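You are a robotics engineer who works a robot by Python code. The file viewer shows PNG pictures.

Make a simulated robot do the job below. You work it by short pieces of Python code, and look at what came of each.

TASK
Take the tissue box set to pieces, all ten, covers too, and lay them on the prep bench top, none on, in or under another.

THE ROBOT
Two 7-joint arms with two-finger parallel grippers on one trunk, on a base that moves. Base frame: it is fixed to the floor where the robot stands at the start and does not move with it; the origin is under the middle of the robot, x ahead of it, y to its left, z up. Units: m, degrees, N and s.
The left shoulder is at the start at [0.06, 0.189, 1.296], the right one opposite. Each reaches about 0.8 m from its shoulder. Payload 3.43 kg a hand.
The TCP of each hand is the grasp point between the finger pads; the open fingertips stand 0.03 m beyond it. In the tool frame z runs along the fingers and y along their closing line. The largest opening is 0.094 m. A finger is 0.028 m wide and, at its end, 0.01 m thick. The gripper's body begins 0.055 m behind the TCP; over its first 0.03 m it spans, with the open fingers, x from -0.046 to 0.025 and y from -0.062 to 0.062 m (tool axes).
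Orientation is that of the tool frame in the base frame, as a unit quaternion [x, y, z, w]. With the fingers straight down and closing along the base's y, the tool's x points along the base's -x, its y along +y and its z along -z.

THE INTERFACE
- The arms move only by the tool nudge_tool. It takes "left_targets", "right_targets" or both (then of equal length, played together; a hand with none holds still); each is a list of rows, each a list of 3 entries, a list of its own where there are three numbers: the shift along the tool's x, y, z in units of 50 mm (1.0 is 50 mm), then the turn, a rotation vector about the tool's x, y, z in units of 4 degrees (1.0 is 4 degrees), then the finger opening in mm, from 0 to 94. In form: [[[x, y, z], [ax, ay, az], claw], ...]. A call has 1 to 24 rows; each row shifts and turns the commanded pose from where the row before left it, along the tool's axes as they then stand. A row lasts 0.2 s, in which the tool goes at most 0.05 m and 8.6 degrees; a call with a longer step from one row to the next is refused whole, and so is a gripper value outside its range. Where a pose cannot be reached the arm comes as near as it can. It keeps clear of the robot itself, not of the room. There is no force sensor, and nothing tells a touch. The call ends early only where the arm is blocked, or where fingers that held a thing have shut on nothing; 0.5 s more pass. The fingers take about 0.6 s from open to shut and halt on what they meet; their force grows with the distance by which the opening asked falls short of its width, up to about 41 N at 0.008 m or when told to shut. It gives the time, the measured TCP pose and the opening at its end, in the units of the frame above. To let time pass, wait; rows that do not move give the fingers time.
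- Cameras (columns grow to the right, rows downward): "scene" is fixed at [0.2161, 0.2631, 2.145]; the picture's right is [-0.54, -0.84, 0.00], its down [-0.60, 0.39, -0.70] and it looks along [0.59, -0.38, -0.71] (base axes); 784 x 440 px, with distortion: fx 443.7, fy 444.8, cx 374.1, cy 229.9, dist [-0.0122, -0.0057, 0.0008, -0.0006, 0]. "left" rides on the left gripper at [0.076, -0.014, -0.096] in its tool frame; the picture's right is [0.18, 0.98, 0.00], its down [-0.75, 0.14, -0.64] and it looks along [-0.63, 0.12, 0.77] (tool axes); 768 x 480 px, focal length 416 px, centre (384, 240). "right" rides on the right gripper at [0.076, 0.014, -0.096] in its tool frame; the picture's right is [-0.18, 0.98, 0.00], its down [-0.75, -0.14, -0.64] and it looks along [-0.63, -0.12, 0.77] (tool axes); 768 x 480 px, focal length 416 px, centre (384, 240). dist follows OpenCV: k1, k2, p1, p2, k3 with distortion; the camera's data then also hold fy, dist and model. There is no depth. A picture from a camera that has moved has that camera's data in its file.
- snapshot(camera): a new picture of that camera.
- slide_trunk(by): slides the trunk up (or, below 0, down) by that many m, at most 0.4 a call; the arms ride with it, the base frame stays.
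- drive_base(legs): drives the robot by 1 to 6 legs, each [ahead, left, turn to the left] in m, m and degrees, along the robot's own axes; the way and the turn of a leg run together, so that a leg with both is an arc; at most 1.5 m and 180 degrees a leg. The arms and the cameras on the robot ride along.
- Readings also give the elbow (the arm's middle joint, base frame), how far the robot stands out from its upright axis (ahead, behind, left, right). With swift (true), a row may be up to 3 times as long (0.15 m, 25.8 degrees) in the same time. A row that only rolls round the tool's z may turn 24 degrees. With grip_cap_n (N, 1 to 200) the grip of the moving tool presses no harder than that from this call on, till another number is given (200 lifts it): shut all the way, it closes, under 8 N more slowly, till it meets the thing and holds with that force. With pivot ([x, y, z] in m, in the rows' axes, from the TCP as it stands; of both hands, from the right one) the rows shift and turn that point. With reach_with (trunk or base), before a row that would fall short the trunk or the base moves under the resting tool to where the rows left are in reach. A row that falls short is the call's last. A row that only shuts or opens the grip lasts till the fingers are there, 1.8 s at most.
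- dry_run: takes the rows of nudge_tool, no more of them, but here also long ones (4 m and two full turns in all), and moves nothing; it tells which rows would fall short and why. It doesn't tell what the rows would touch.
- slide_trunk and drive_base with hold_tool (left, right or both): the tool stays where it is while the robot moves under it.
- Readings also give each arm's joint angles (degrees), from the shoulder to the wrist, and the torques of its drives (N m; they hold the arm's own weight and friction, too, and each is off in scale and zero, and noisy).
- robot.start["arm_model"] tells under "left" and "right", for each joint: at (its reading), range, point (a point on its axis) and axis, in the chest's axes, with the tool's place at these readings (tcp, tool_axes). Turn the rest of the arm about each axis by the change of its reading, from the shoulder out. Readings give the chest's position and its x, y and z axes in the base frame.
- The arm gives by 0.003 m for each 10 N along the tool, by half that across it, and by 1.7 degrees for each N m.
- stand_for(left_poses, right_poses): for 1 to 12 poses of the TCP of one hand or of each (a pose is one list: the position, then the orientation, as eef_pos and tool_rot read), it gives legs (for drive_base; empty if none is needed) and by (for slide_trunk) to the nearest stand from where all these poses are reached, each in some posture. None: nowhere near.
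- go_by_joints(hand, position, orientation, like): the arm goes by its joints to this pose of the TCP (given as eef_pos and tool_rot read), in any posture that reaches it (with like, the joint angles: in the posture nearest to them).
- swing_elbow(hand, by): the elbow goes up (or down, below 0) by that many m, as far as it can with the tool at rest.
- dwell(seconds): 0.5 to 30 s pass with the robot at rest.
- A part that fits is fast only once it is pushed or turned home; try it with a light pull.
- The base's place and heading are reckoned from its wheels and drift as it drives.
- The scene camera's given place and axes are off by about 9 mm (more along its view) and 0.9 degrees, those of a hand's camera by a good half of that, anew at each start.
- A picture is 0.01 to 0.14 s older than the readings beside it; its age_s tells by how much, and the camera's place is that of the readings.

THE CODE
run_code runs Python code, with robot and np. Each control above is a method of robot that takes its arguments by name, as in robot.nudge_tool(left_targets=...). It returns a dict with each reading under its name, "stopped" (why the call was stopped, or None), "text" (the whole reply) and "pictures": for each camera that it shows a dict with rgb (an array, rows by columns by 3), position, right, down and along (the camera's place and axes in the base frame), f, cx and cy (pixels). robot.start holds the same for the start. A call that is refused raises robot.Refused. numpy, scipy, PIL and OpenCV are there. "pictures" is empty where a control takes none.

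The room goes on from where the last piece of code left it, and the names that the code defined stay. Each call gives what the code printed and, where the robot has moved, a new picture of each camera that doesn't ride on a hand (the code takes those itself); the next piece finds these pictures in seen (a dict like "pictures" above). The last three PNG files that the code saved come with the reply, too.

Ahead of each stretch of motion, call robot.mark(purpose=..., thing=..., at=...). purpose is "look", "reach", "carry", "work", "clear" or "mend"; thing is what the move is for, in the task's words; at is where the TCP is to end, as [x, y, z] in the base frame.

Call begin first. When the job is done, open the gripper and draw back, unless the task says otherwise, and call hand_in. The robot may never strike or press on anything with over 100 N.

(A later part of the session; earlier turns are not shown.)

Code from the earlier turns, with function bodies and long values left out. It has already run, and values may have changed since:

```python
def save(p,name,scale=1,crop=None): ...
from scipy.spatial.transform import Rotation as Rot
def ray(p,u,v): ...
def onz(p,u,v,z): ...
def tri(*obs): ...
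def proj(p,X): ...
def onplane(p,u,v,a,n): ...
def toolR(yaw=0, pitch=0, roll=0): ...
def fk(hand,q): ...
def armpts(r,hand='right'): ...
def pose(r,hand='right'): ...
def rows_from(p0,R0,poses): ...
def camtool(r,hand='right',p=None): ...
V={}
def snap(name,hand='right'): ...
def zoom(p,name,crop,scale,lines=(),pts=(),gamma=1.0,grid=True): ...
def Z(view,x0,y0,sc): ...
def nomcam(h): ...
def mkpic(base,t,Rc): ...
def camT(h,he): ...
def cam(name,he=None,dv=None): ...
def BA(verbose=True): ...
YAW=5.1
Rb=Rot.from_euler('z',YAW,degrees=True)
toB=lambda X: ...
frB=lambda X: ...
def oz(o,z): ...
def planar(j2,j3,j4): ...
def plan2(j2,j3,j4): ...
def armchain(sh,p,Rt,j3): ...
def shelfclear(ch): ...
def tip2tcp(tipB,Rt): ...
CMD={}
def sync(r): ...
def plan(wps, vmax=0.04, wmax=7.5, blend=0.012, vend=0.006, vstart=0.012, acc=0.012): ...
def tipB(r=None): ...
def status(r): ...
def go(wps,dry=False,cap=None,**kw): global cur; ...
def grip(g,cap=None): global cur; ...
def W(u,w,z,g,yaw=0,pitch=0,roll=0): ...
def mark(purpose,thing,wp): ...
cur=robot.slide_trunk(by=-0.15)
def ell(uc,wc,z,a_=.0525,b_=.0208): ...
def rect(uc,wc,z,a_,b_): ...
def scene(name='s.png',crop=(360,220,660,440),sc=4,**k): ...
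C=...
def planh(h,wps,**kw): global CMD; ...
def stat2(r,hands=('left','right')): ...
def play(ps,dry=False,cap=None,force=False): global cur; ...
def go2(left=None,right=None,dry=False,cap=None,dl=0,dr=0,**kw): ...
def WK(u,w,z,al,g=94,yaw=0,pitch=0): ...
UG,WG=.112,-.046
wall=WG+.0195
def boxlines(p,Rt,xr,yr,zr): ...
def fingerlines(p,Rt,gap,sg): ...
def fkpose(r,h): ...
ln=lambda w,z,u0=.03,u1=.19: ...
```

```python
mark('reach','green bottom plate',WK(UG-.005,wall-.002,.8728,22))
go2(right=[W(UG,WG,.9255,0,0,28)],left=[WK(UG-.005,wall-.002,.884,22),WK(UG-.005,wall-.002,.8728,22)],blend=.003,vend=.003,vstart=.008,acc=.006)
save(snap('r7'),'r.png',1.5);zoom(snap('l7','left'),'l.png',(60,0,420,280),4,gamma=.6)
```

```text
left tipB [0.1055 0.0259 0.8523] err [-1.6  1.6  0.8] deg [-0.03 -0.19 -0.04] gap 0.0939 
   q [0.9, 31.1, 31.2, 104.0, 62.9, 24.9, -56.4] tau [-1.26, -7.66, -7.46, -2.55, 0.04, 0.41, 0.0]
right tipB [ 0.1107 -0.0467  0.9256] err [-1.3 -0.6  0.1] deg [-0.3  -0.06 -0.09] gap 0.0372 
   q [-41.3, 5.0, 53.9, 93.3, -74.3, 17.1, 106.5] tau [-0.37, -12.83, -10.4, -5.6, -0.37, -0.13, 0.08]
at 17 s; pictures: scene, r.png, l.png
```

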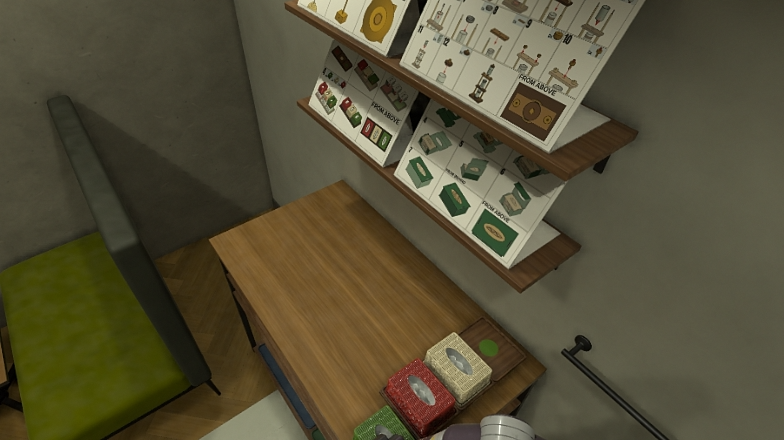

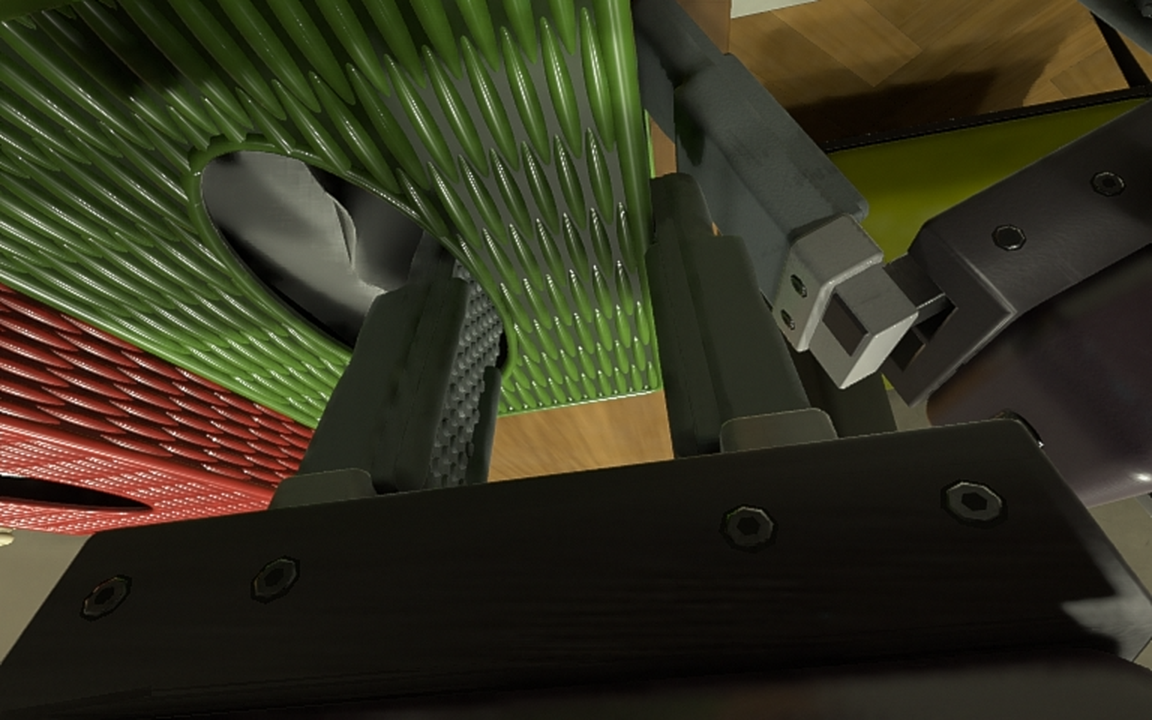

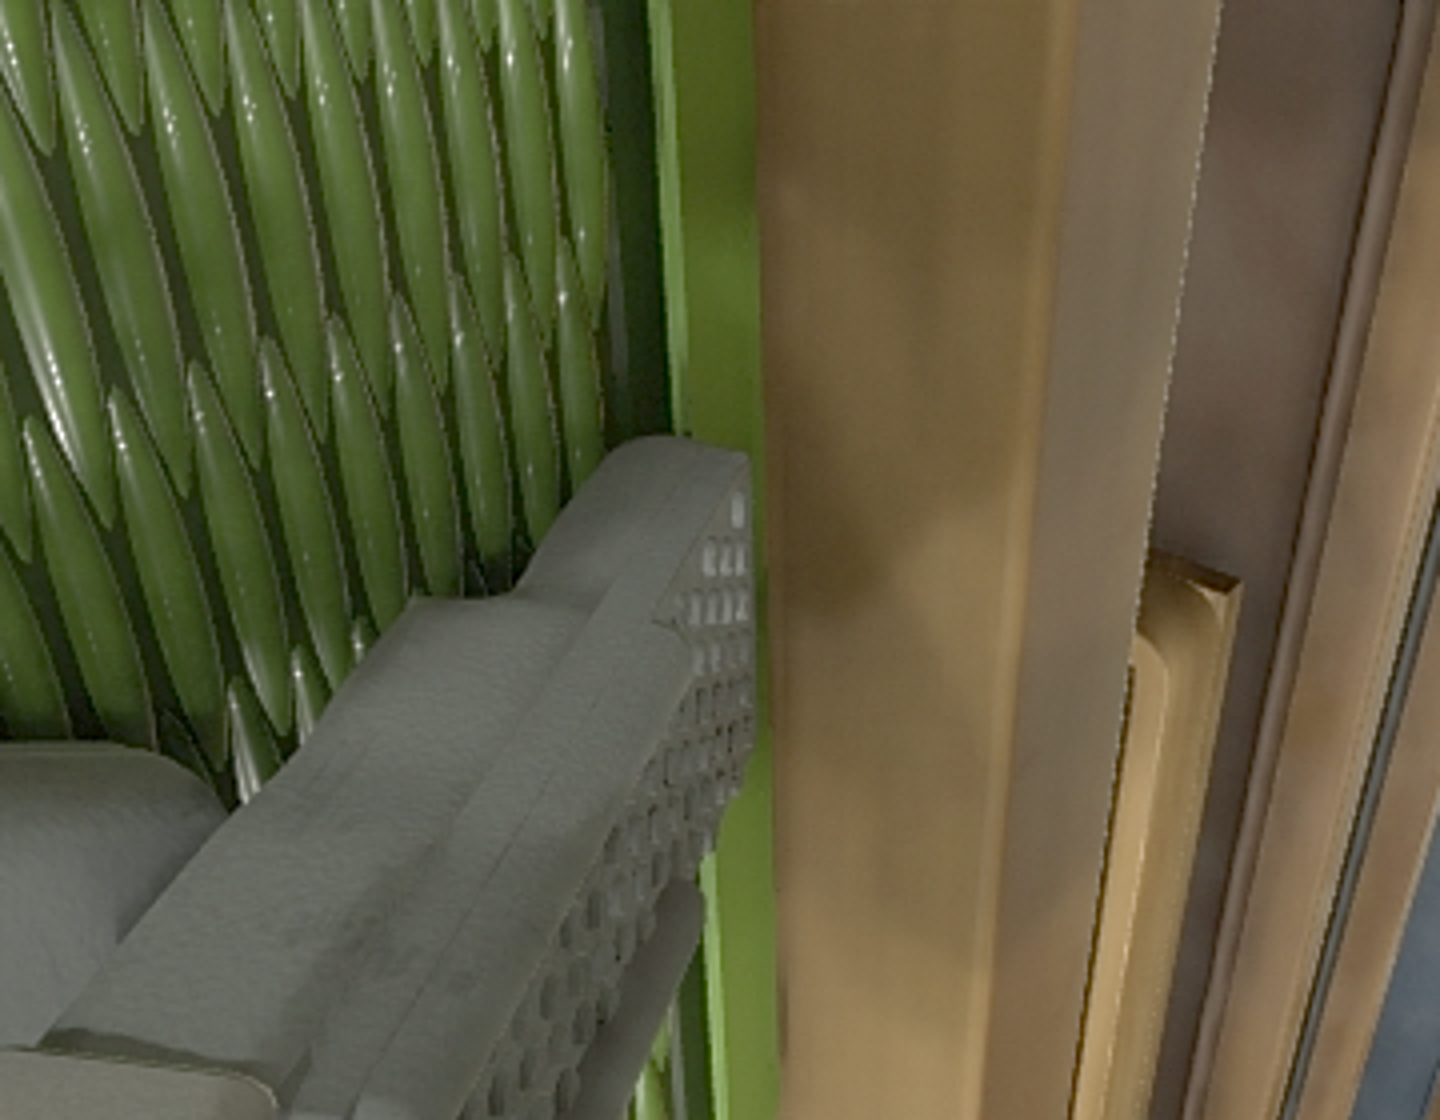

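```python
mark('work','green cover',W(UG,WG,.9435,0,0,28))
go2(right=[W(UG,WG,.9435,0,0,28)],left=[WK(UG-.005,wall-.002,.871,22)],vmax=.003,vend=.003,vstart=.001,acc=.001,cap=41)
save(snap('r8'),'r.png',1.5);zoom(snap('l8','left'),'l.png',(60,0,420,280),4,gamma=.6)
```

```text
left tipB [0.1052 0.0257 0.851 ] err [-1.8  1.2  1.4] deg [ 0.19 -0.09 -0.18] gap 0.094 
   q [0.6, 31.4, 31.3, 103.7, 63.0, 24.7, -56.3] tau [-0.39, -8.23, -7.27, -2.73, 0.17, 0.27, -0.02]
right tipB [ 0.1116 -0.0461  0.9451] err [-0.4 -0.   1.6] deg [-0.05 -0.05 -0.15] gap 0.037 
   q [-41.1, 5.2, 48.0, 97.4, -69.6, 17.3, 101.6] tau [-0.65, -10.58, -8.95, -4.21, -0.13, 0.26, -0.05]
at 19 s; pictures: scene, r.png, l.png
```

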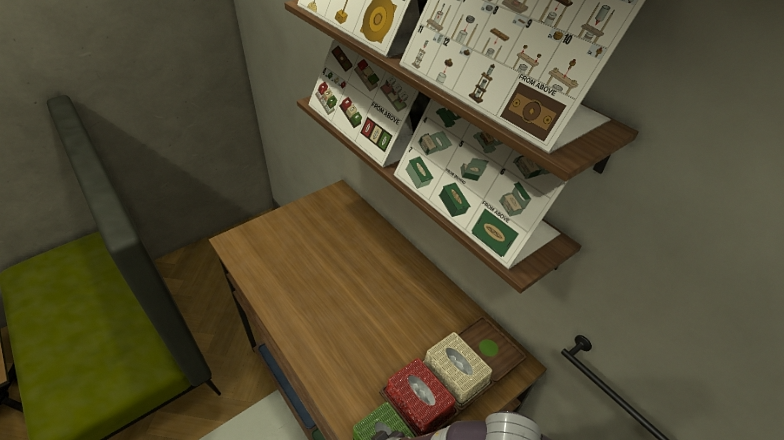

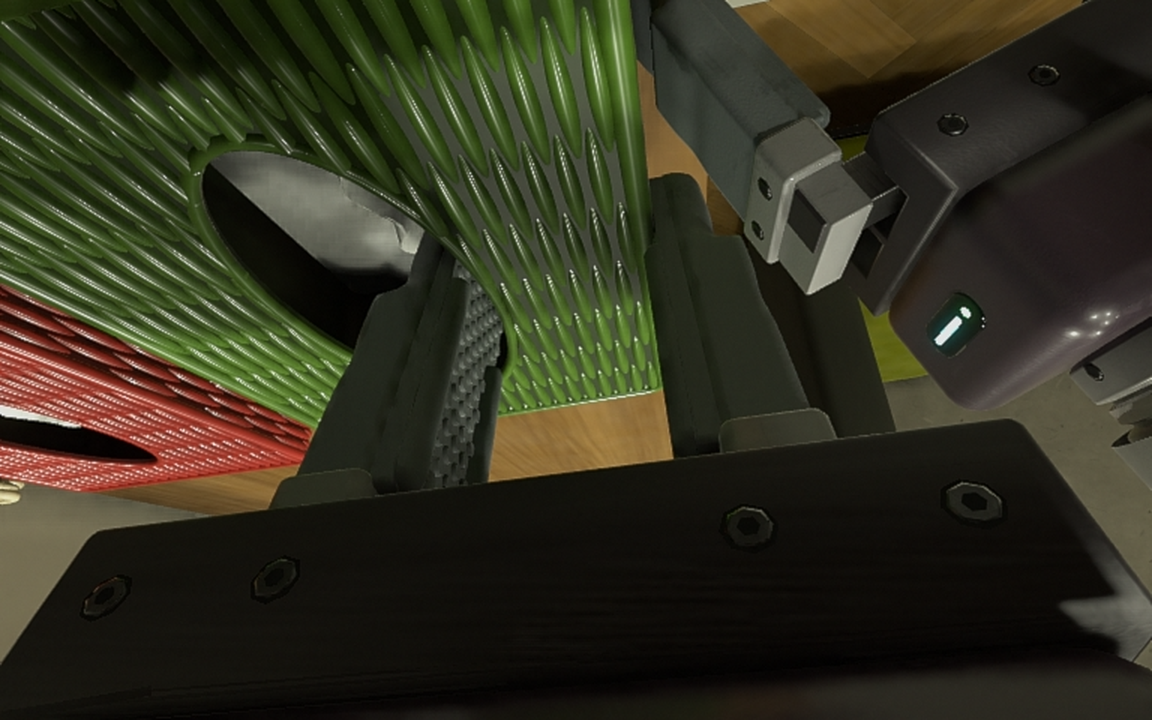

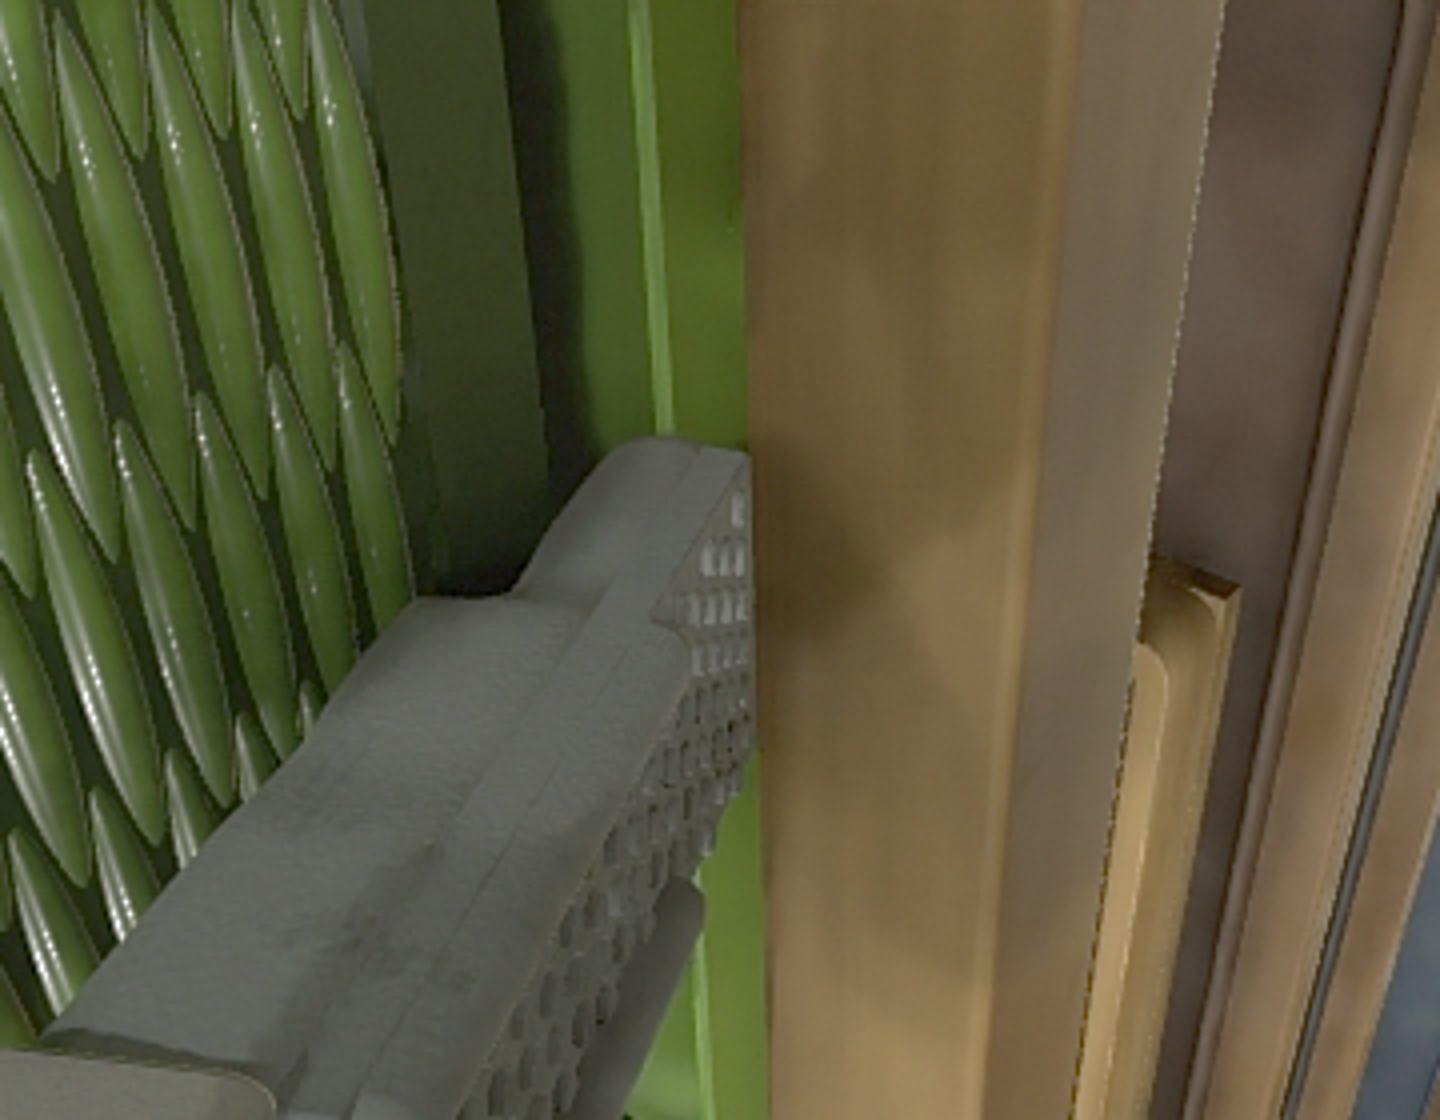

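```python
Rw=[W(UG,WG,1.027,0,0,28),W(.355,-.22,1.027,0,0,28),W(.36,-.40,.95,0,0,28),W(.36,-.49,.945,0,0,28),W(.36,-.49,.923,0,0,28)]
go2(right=Rw,dry=True,vmax=.045)
sh=armpts(cur)[1]
print([round(min(shelfclear(armchain(sh,p,R_,j3)[0]) for j3 in (0,20,40)),3).item() for p,R_,g in plan(Rw,vmax=.045)])
for pit in (0,10):
  play(dict(right=[W(UG,WG,1.03,0,0,28),W(.307,WG,1.03,0,0,28),W(.307,WG,.9255,0,0,28),W(.307,WG,.9255,0,0,28)],left=[WK(.11,wall+.04,.92,22)]*2+[WK(.302,wall+.04,.92,22,pitch=pit),WK(.302,wall,.872,22,pitch=pit)]),dry=True)
for pit in (0,15,25,30):
  play(dict(right=Rw+[Rw[-1]]*4,left=[WK(.11,wall+.04,.95,22)]*5+[W(.1,-.085,.99,94,0,pit),W(.1,-.085,.89,94,0,pit),W(.33,-.24,.99,94,0,pit),W(.33,-.24,.89,94,0,pit)]),dry=True)
```

```text
19 rows; dry: every row is in reach
[0.346, 0.346, 0.346, 0.329, 0.304, 0.278, 0.254, 0.231, 0.21, 0.19, 0.163, 0.136, 0.113, 0.097, 0.089, 0.093, 0.103, 0.113, 0.117]
4 rows; dry: every row is in reach
4 rows; dry: every row is in reach
9 rows; dry: left hand would fall short: row 8, 9 (row 8: joint 6 at its end (1 is at the shoulder); short by 0.162 m and 0.0 degrees; no clear posture reaches the last pose from here; it does with the base 0.141 m ahead and -0.141 to the left; with reach_with the robot looks for a place from which the rows are in reach)
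9 rows; dry: left hand would fall short: row 8, 9 (row 8: joint 6 at its end (1 is at the shoulder); short by 0.073 m and 0.0 degrees; no clear posture reaches the last pose from here; it does with the base 0.0 m ahead and -0.2 to the left; with reach_with the robot looks for a place from which the rows are in reach)
9 rows; dry: left hand would fall short: row 8, 9 (row 8: joint 6 at its end (1 is at the shoulder); short by 0.022 m and 0.0 degrees; no clear posture reaches the last pose from here; it does with the base 0.071 m ahead and -0.071 to the left and the trunk moved by -0.15; with reach_with the robot looks for a place from which the rows are in reach)
9 rows; dry: every row is in reach
at 19 s; pictures: scene
```

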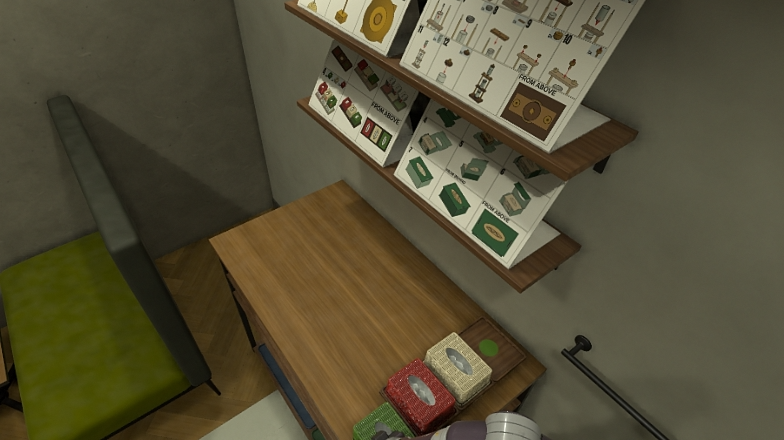

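```python
mark('carry','green cover',Rw[-1])
Lw=[WK(UG-.005,wall+.012,.92,22),W(.07,-.01,1.0,94,0,10,-8),W(.06,-.086,1.0,94,0,15)]
pr=planh('right',Rw,vmax=.045,vend=.004);pl=planh('left',Lw,vmax=.04)
print(len(pr),len(pl))
play(dict(right=pr,left=[(C['left']['p'],C['left']['R'],94)]*(len(pr)-len(pl))+pl))
save(snap('r9'),'r.png',1);save(snap('l9','left'),'l.png',2);_=scene(crop=(300,240,600,440))
```

```text
20 10
right tipB [ 0.3593 -0.4903  0.9243] err [-0.8 -0.3  1.3] deg [ 0.06 -0.04 -0.12] gap 0.037 
   q [21.1, 70.3, -0.3, 46.2, 18.8, 39.7, -38.0] tau [-0.45, -20.87, -10.84, -5.91, 0.14, -0.49, 0.09]
left tipB [ 0.0582 -0.0849  0.9993] err [-1.7  1.2 -0.7] deg [-0.1   0.16 -0.03] gap 0.094 
   q [-39.4, 16.3, 5.7, 124.0, -25.0, 25.1, 66.1] tau [0.06, -6.87, -7.14, -5.27, 0.04, -0.05, -0.05]
at 24 s; pictures: scene, r.png, l.png, s.png
```

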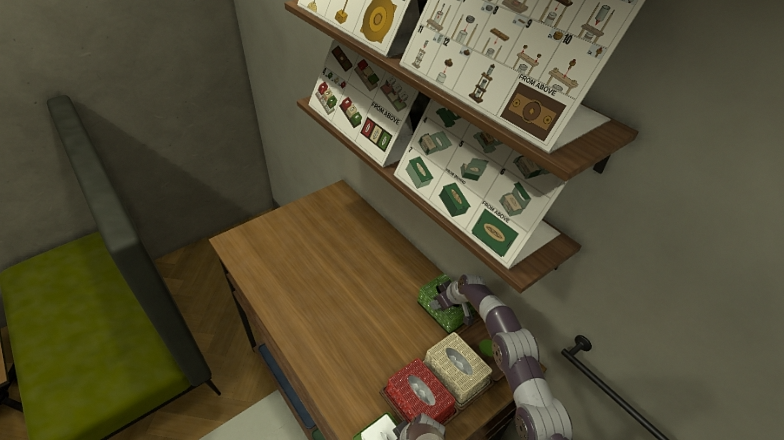

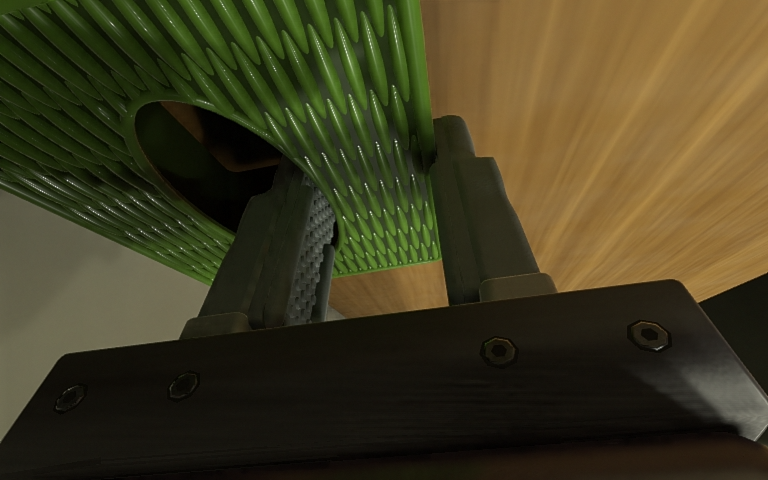

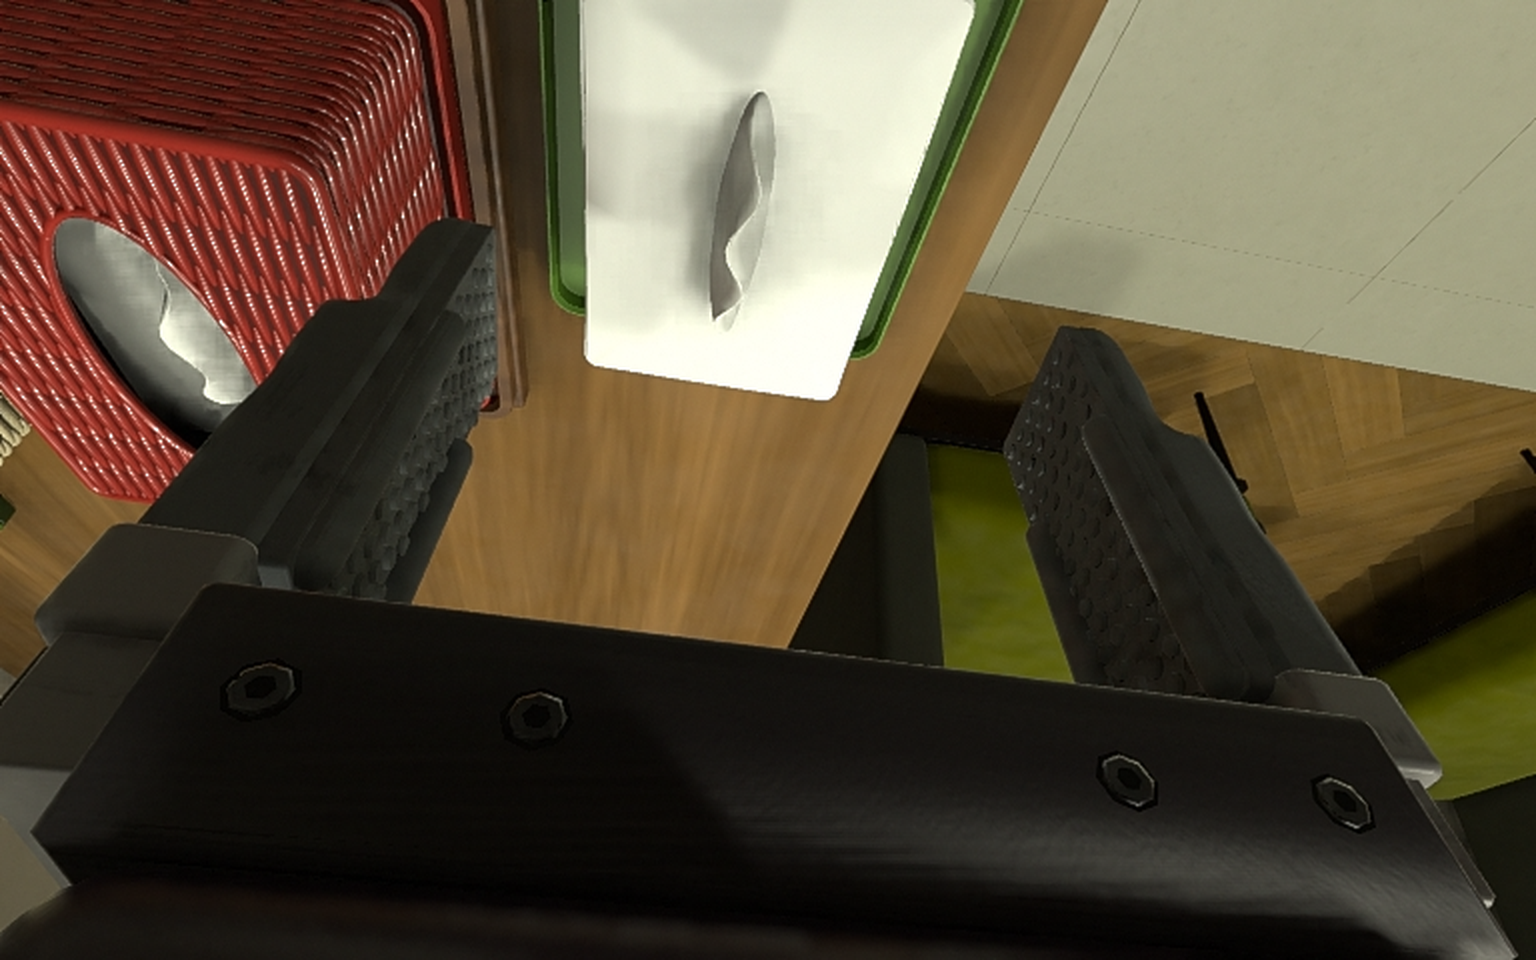

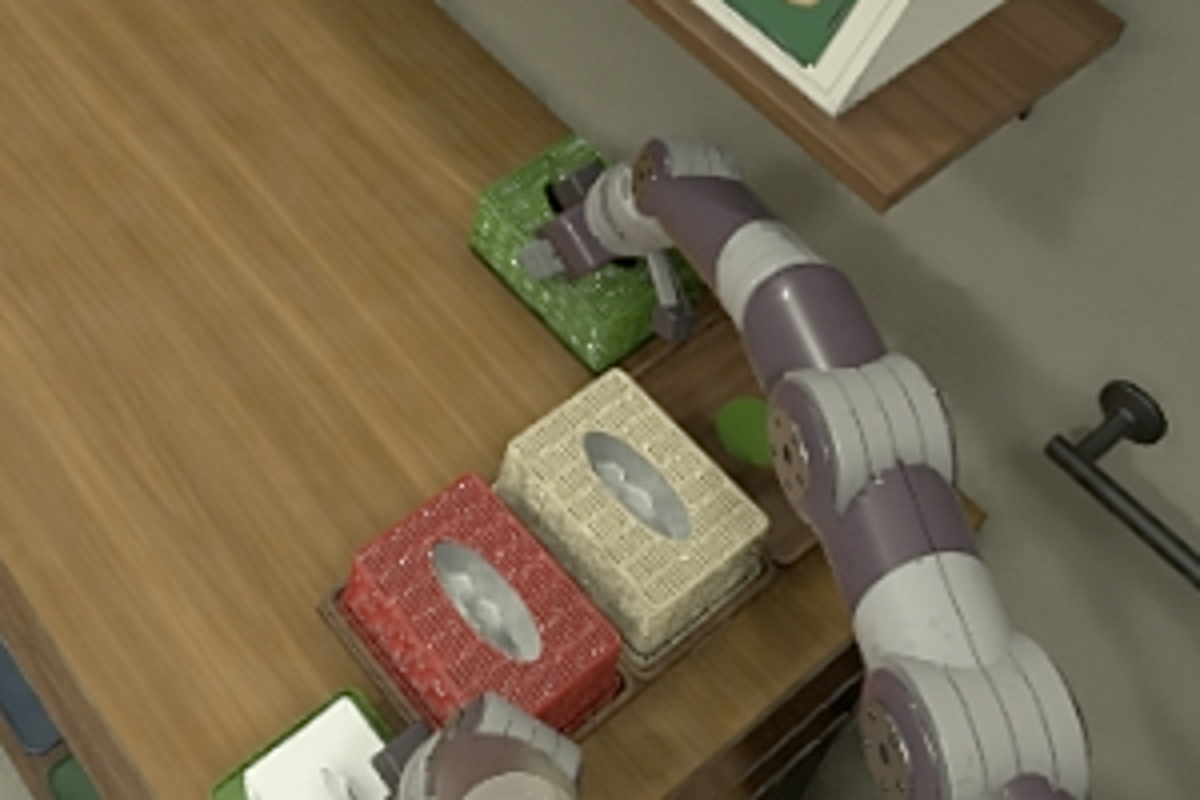

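```python
V['l9']['pose']=((C['left']['p']+pose(cur,'left')[0])/2,C['left']['R'])
q=Z('l9',0,0,2);sn=Z('Sn',300,240,4)
T=lambda *os:(toB(tri(*[(cam(o[0]),o[1],o[2]) for o in os])[0]),tri(*[(cam(o[0]),o[1],o[2]) for o in os])[1])
print('pack FR',T(q(587,362),sn(346,697)),'FL',T(q(833,398),sn(244,770)))
for z in (.915,.92,.925):
    print(z,[oz(q(*k),z) for k in [(584,10),(586,200),(584,350),(838,390),(905,205),(968,30),(700,383)]])
print('plate',[oz(q(*k),.873) for k in [(538,10),(550,290),(882,335),(1020,10)]])
print('tuft base',[oz(q(*k),.92) for k in [(760,92),(775,150),(715,215),(765,230),(727,330)]])
print('ref red',oz(q(318,172),.948),'tray',oz(q(515,405),.869),'edge',oz(q(1100,10),.86))
zoom(cam('Sn'),'a.png',(405,260,505,345),10,lines=[rect(.355,-.529,.86,.08,.0585)],gamma=.7)
zoom(cam('r9'),'b.png',(110,80,350,260),5,gamma=.4)
```

```text
pack FR (array([ 0.1722, -0.132 ,  0.9087]), [0.0006, 0.0006]) FL (array([ 0.1745, -0.0464,  0.9058]), [0.0002, 0.0002])
0.915 [array([ 0.052 , -0.1326,  0.915 ]), array([ 0.1016, -0.132 ,  0.915 ]), array([ 0.1599, -0.1325,  0.915 ]), array([ 0.1597, -0.0482,  0.915 ]), array([ 0.085 , -0.0492,  0.915 ]), array([ 0.0392, -0.0499,  0.915 ]), array([ 0.167, -0.094,  0.915])]
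0.92 [array([ 0.0494, -0.1317,  0.92  ]), array([ 0.0977, -0.1312,  0.92  ]), array([ 0.1544, -0.1317,  0.92  ]), array([ 0.1542, -0.0496,  0.92  ]), array([ 0.0816, -0.0506,  0.92  ]), array([ 0.037 , -0.0512,  0.92  ]), array([ 0.1613, -0.0941,  0.92  ])]
0.925 [array([ 0.0468, -0.1309,  0.925 ]), array([ 0.0938, -0.1303,  0.925 ]), array([ 0.1489, -0.1308,  0.925 ]), array([ 0.1487, -0.051 ,  0.925 ]), array([ 0.0781, -0.052 ,  0.925 ]), array([ 0.0347, -0.0526,  0.925 ]), array([ 0.1556, -0.0943,  0.925 ])]
plate [array([ 0.0763, -0.1521,  0.873 ]), array([ 0.177 , -0.1521,  0.873 ]), array([ 0.1716, -0.028 ,  0.873 ]), array([ 0.0505, -0.0272,  0.873 ])]
tuft base [array([ 0.0596, -0.092 ,  0.92  ]), array([ 0.0732, -0.0859,  0.92  ]), array([ 0.0951, -0.0978,  0.92  ]), array([ 0.0969, -0.0841,  0.92  ]), array([ 0.1356, -0.0889,  0.92  ])]
ref red [ 0.081  -0.1838  0.948 ] tray [ 0.2527 -0.1705  0.869 ] edge [ 0.0516 -0.0018  0.86  ]
at 24 s; pictures: a.png, b.png
```

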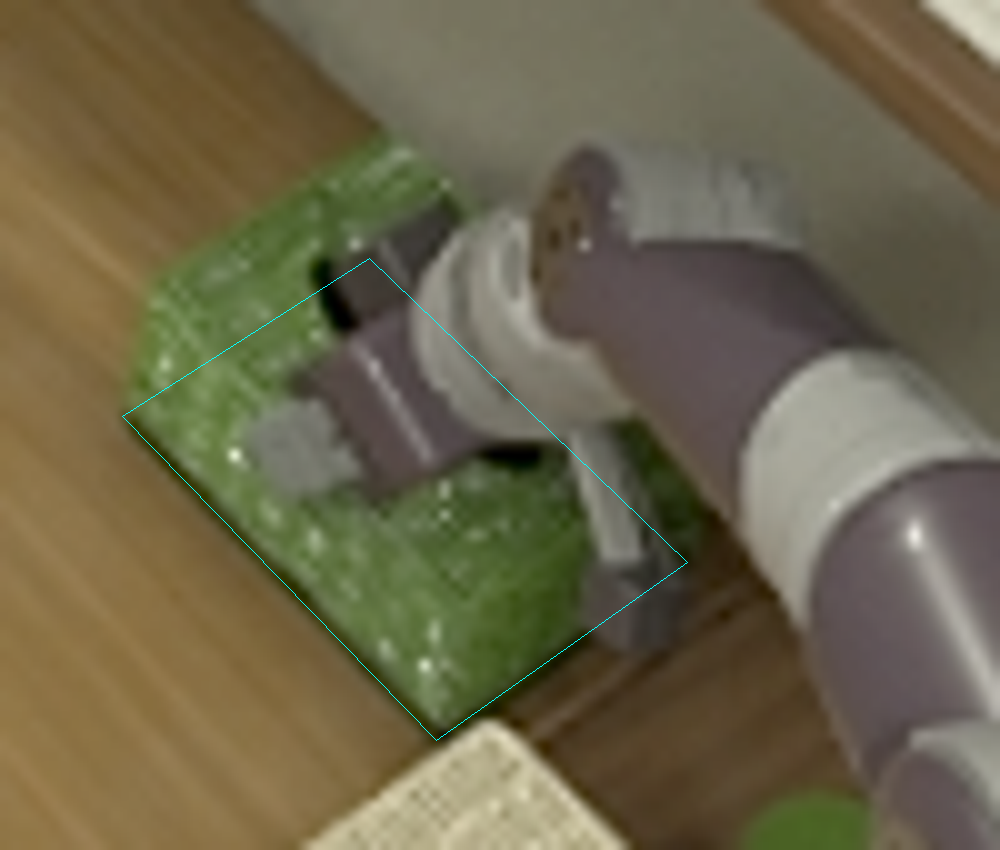

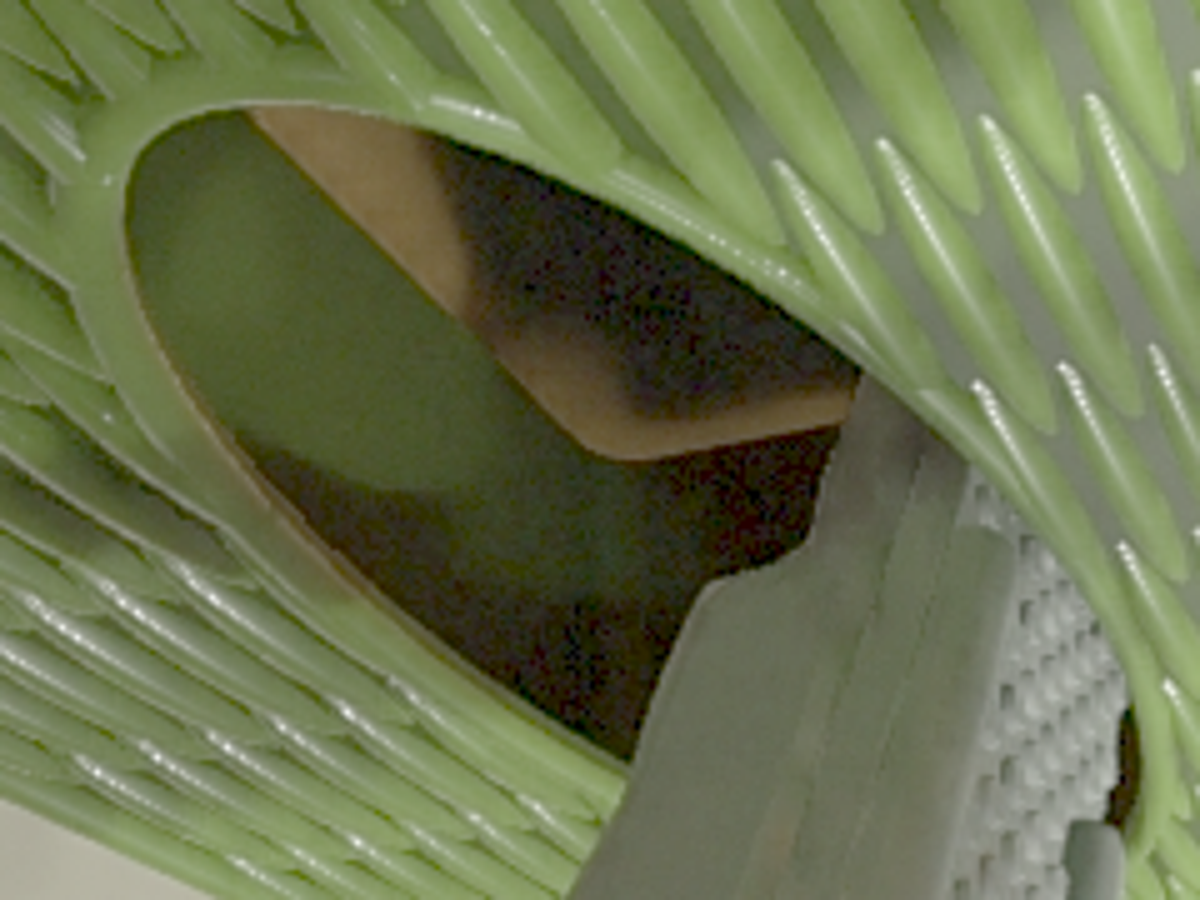

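```python
V['r9']['pose']=(CMD['p'],CMD['R']);cr=cam('r9')
print('inner bottom edges',toB(onplane(cr,110+750/5,80+440/5,frB([.355+.0755,0,0]),Rb.apply([1,0,0]))),toB(onplane(cr,110+400/5,80+262/5,frB([0,-.529-.054,0]),Rb.apply([0,1,0]))))
Rc=Rot.from_matrix(np.array([cr['right'],cr['down'],cr['along']]).T)
zoom(cam('Sn'),'a.png',(440,290,500,340),16,lines=boxlines(cr['position'],Rc,(-.015,.015),(-.015,.015),(-.03,0)),pts=[cr['position']],gamma=.6)
def ok(ps):
    n=max(len(v) for v in ps.values());args={h+'_targets':rows_from(C[h]['p'],C[h]['R'],ps[h]+[ps[h][-1]]*(n-len(ps[h]))) for h in ps}
    t=robot.dry_run(**args)['text'];return 'OK' if 'every row is in reach' in t else t[:150]
for pit in (15,20,24):
  for u,w,yw in [(.34,-.235,0),(.325,-.225,0),(.32,-.215,0),(.325,-.22,-12)]:
    print(pit,u,w,yw,ok(dict(right=[W(.36,-.49,.97,45,0,28),W(.135,-.348,.98,45,0,28)],left=[W(.09,-.089,.893,94,0,pit),W(.09,-.089,.92,94,0,pit),W(u,-.1,.915,94,yw,pit),W(u,w,.905,94,yw,pit),W(u,w,.89,94,yw,pit),W(u-.02,w,.95,94,yw,pit)])))
```

```text
inner bottom edges [ 0.4305 -0.5676  0.865 ] [ 0.3882 -0.583   0.8681]
15 0.34 -0.235 0 left hand would fall short: row 4, 5, 6 (row 4: joint 6 at its end (1 is at the shoulder); short by 0.093 m and 0.0 degrees; no clear posture reaches 
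15 0.325 -0.225 0 left hand would fall short: row 4, 5, 6 (row 4: joint 6 at its end (1 is at the shoulder); short by 0.057 m and 0.0 degrees; no clear posture reaches 
15 0.32 -0.215 0 left hand would fall short: row 4, 5, 6 (row 4: joint 6 at its end (1 is at the shoulder); short by 0.04 m and 0.0 degrees; no clear posture reaches t
15 0.325 -0.22 -12 left hand would fall short: row 4, 5, 6 (row 4: joint 6 at its end (1 is at the shoulder); short by 0.036 m and 0.0 degrees; the last pose is in reach
20 0.34 -0.235 0 left hand would fall short: row 4, 5, 6 (row 4: joint 6 at its end (1 is at the shoulder); short by 0.045 m and 0.0 degrees; no clear posture reaches 
20 0.325 -0.225 0 left hand would fall short: row 4, 5, 6 (row 4: joint 6 at its end (1 is at the shoulder); short by 0.012 m and 0.0 degrees; the last pose is in reach
20 0.32 -0.215 0 OK
20 0.325 -0.22 -12 OK
24 0.34 -0.235 0 left hand would fall short: row 4, 5, 6 (row 4: joint 6 at its end (1 is at the shoulder); short by 0.019 m and 0.0 degrees; another posture of the ar
24 0.325 -0.225 0 OK
24 0.32 -0.215 0 OK
24 0.325 -0.22 -12 OK
at 24 s; pictures: scene, a.png
```

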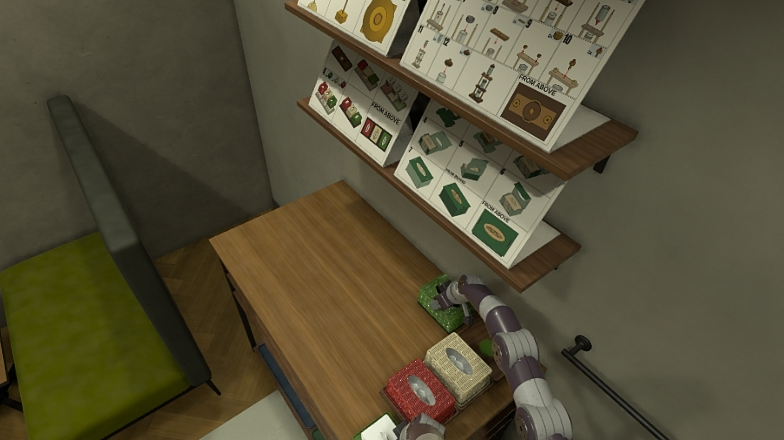

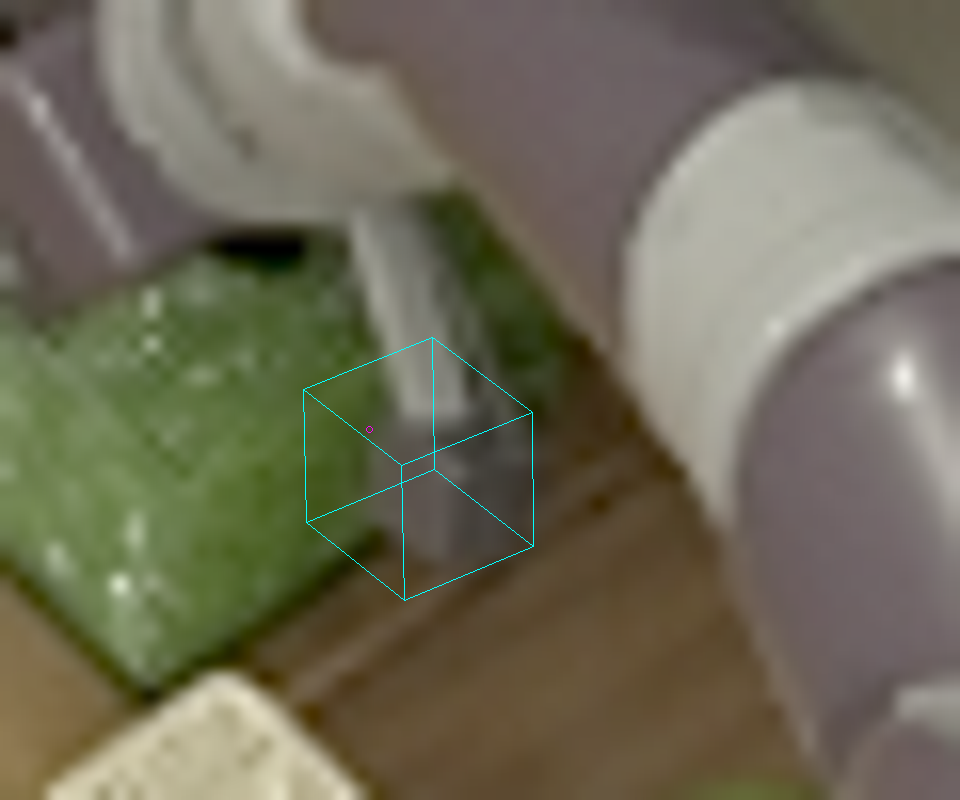

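```python
def grip2(h,g,cap=None):
    global cur
    cur=robot.nudge_tool(**{h+'_targets':[[[0,0,0],[0,0,0],g]]},**({'grip_cap_n':cap} if cap else {}));C[h]['g']=g;stat2(cur,[h])
    if cur['stopped']: print(cur['stopped'])
play(dict(right=[W(.36,-.49,.9205,0,0,28)]))
mark('clear','green cover',W(.345,-.49,.97,45,0,28))
grip2('right',46)
save(snap('r10'),'a.png',1)
mark('reach','tissue pack of the green box',W(.087,-.0905,.892,94,0,22))
go2(right=[W(.345,-.49,.965,46,0,28),W(.28,-.45,.985,46,0,28),W(.145,-.3485,.975,46,0,28)],left=[W(.075,-.0905,.935,94,0,22),W(.087,-.0905,.892,94,0,22)],blend=.008)
save(snap('r11'),'r.png',2);save(snap('l11','left'),'l.png',1.5)
```

```text
right tipB [ 0.3595 -0.4894  0.9249] err [-0.5  0.6  4.4] deg [ 0.06 -0.04 -0.12] gap 0.037 
   q [21.1, 70.3, -0.1, 46.3, 19.0, 39.3, -38.3] tau [-0.03, -20.79, -10.77, -5.72, 0.13, -0.47, 0.06]
right tipB [ 0.3595 -0.4898  0.9249] err [-0.5  0.2  4.4] deg [ 0.06 -0.04 -0.12] gap 0.0459 
   q [21.2, 70.6, -0.3, 46.0, 18.9, 39.6, -38.2] tau [0.0, -19.31, -10.35, -5.63, 0.19, -0.34, 0.09]
left tipB [ 0.0873 -0.0891  0.8924] err [0.3 1.3 0.4] deg [0.14 0.08 0.18] gap 0.094 
   q [-39.8, 20.0, 35.1, 106.8, -81.5, 15.6, 123.8] tau [-0.12, -7.91, -7.69, -3.84, -0.1, 0.19, 0.0]
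right tipB [ 0.1456 -0.3463  0.9769] err [0.6 2.3 1.9] deg [ 0.06 -0.04 -0.12] gap 0.0459 
   q [15.0, 6.9, 33.4, 109.2, 66.8, 10.0, -84.2] tau [0.1, -9.5, -7.84, -3.66, 0.03, 0.05, 0.09]
at 28 s; pictures: scene, a.png, r.png, l.png
```

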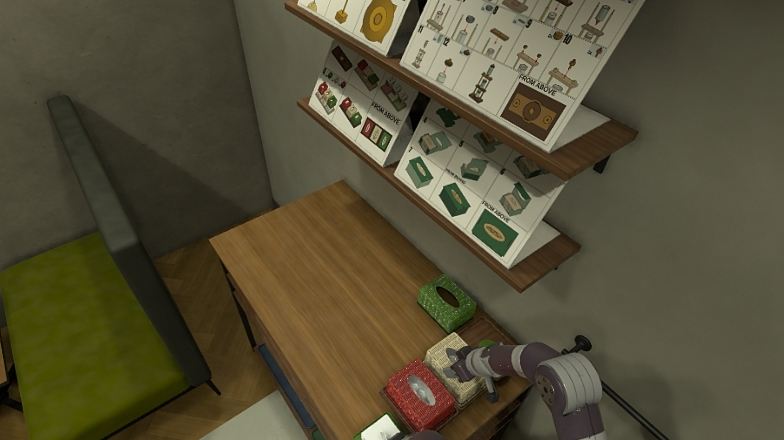

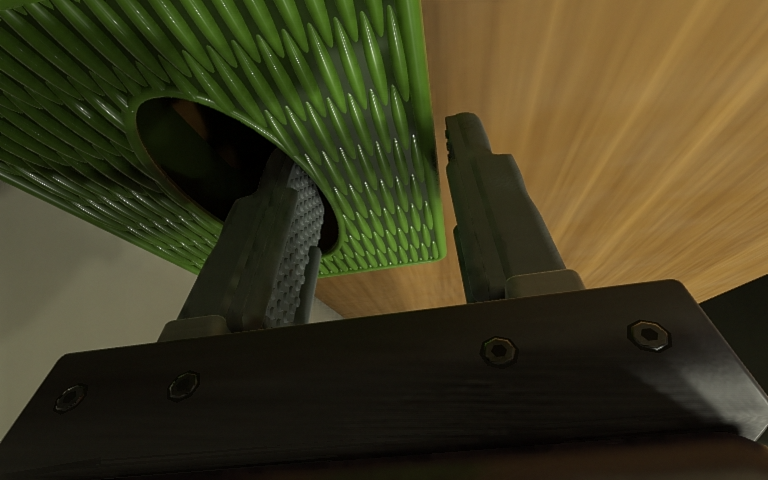

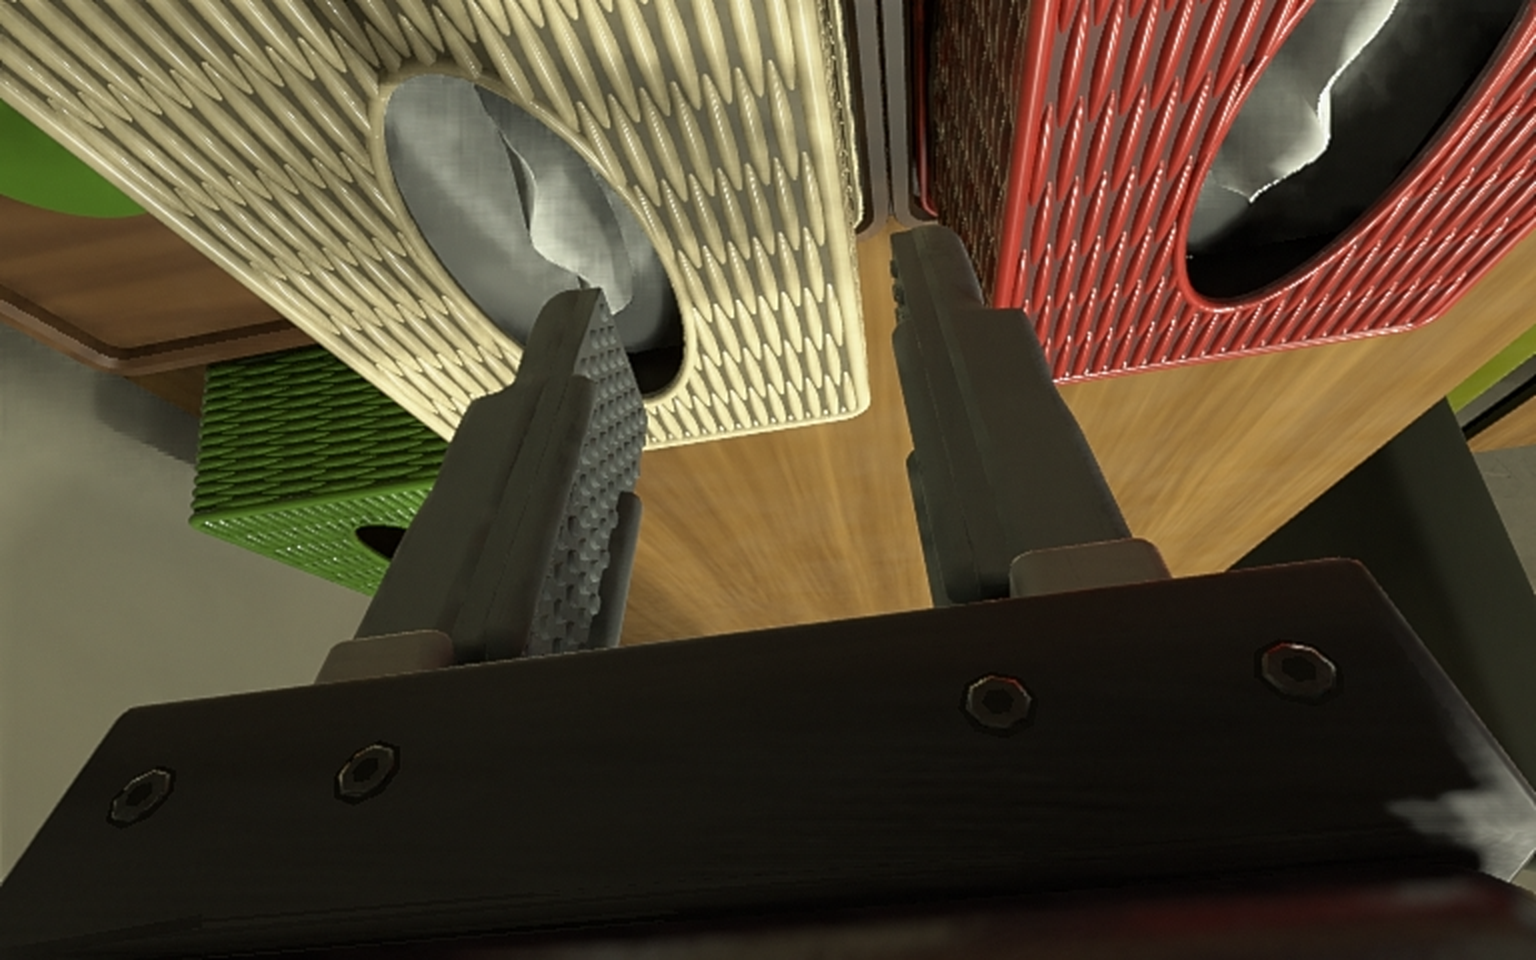

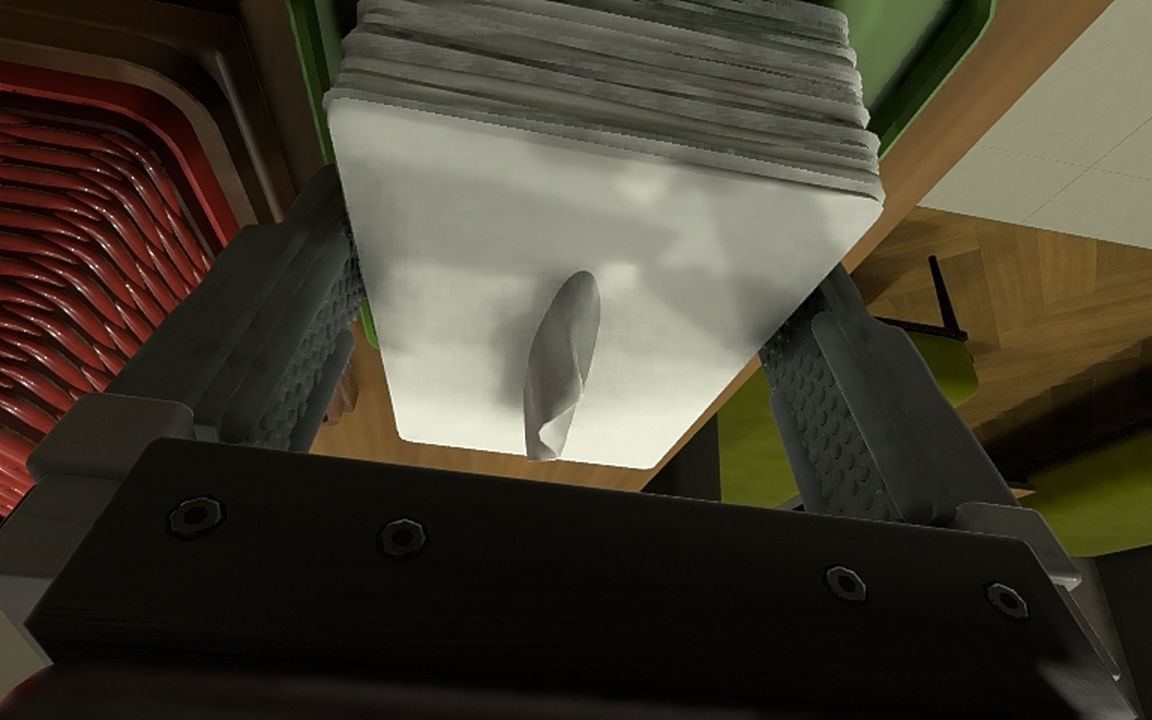

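```python
grip2('left',70,15)
mark('carry','tissue pack of the green box',W(.322,-.222,.889,70,0,22))
go2(left=[W(.09,-.0905,.92,70,0,22)],vstart=.008)
save(snap('l12','left'),'l.png',1.5)
V['l11']['pose']=(W(.087,-.0895,.892,94,0,22)[0],C['left']['R']);q=Z('l11',0,0,1.5)
print(T(q(402,438),('l9',587/2,362/2)),T(q(650,467),('l9',833/2,398/2)),[oz(q(*k),.908) for k in [(332,102),(880,205),(600,150)]])
```

```text
left tipB [ 0.0868 -0.0867  0.8931] err [-0.2  3.8  1.1] deg [ 0.01 -0.03  0.27] gap 0.0876 
   q [-39.7, 19.3, 35.9, 106.5, -82.2, 15.5, 124.5] tau [-1.59, -6.46, -7.63, -3.81, 0.07, 0.0, -0.03]
left tipB [ 0.0897 -0.0883  0.919 ] err [-0.2  2.2 -0.9] deg [0.04 0.19 0.05] gap 0.0876 
   q [-39.4, 20.5, 26.0, 112.7, -72.9, 15.9, 114.6] tau [-0.66, -7.93, -8.58, -4.35, 0.03, 0.2, -0.04]
(array([ 0.1711, -0.1323,  0.9099]), [0.0, 0.0]) (array([ 0.1707, -0.048 ,  0.9093]), [0.0007, 0.0007]) [array([ 0.0387, -0.1333,  0.908 ]), array([ 0.0389, -0.0486,  0.908 ]), array([ 0.0383, -0.0943,  0.908 ])]
at 30 s; pictures: scene, l.png
```

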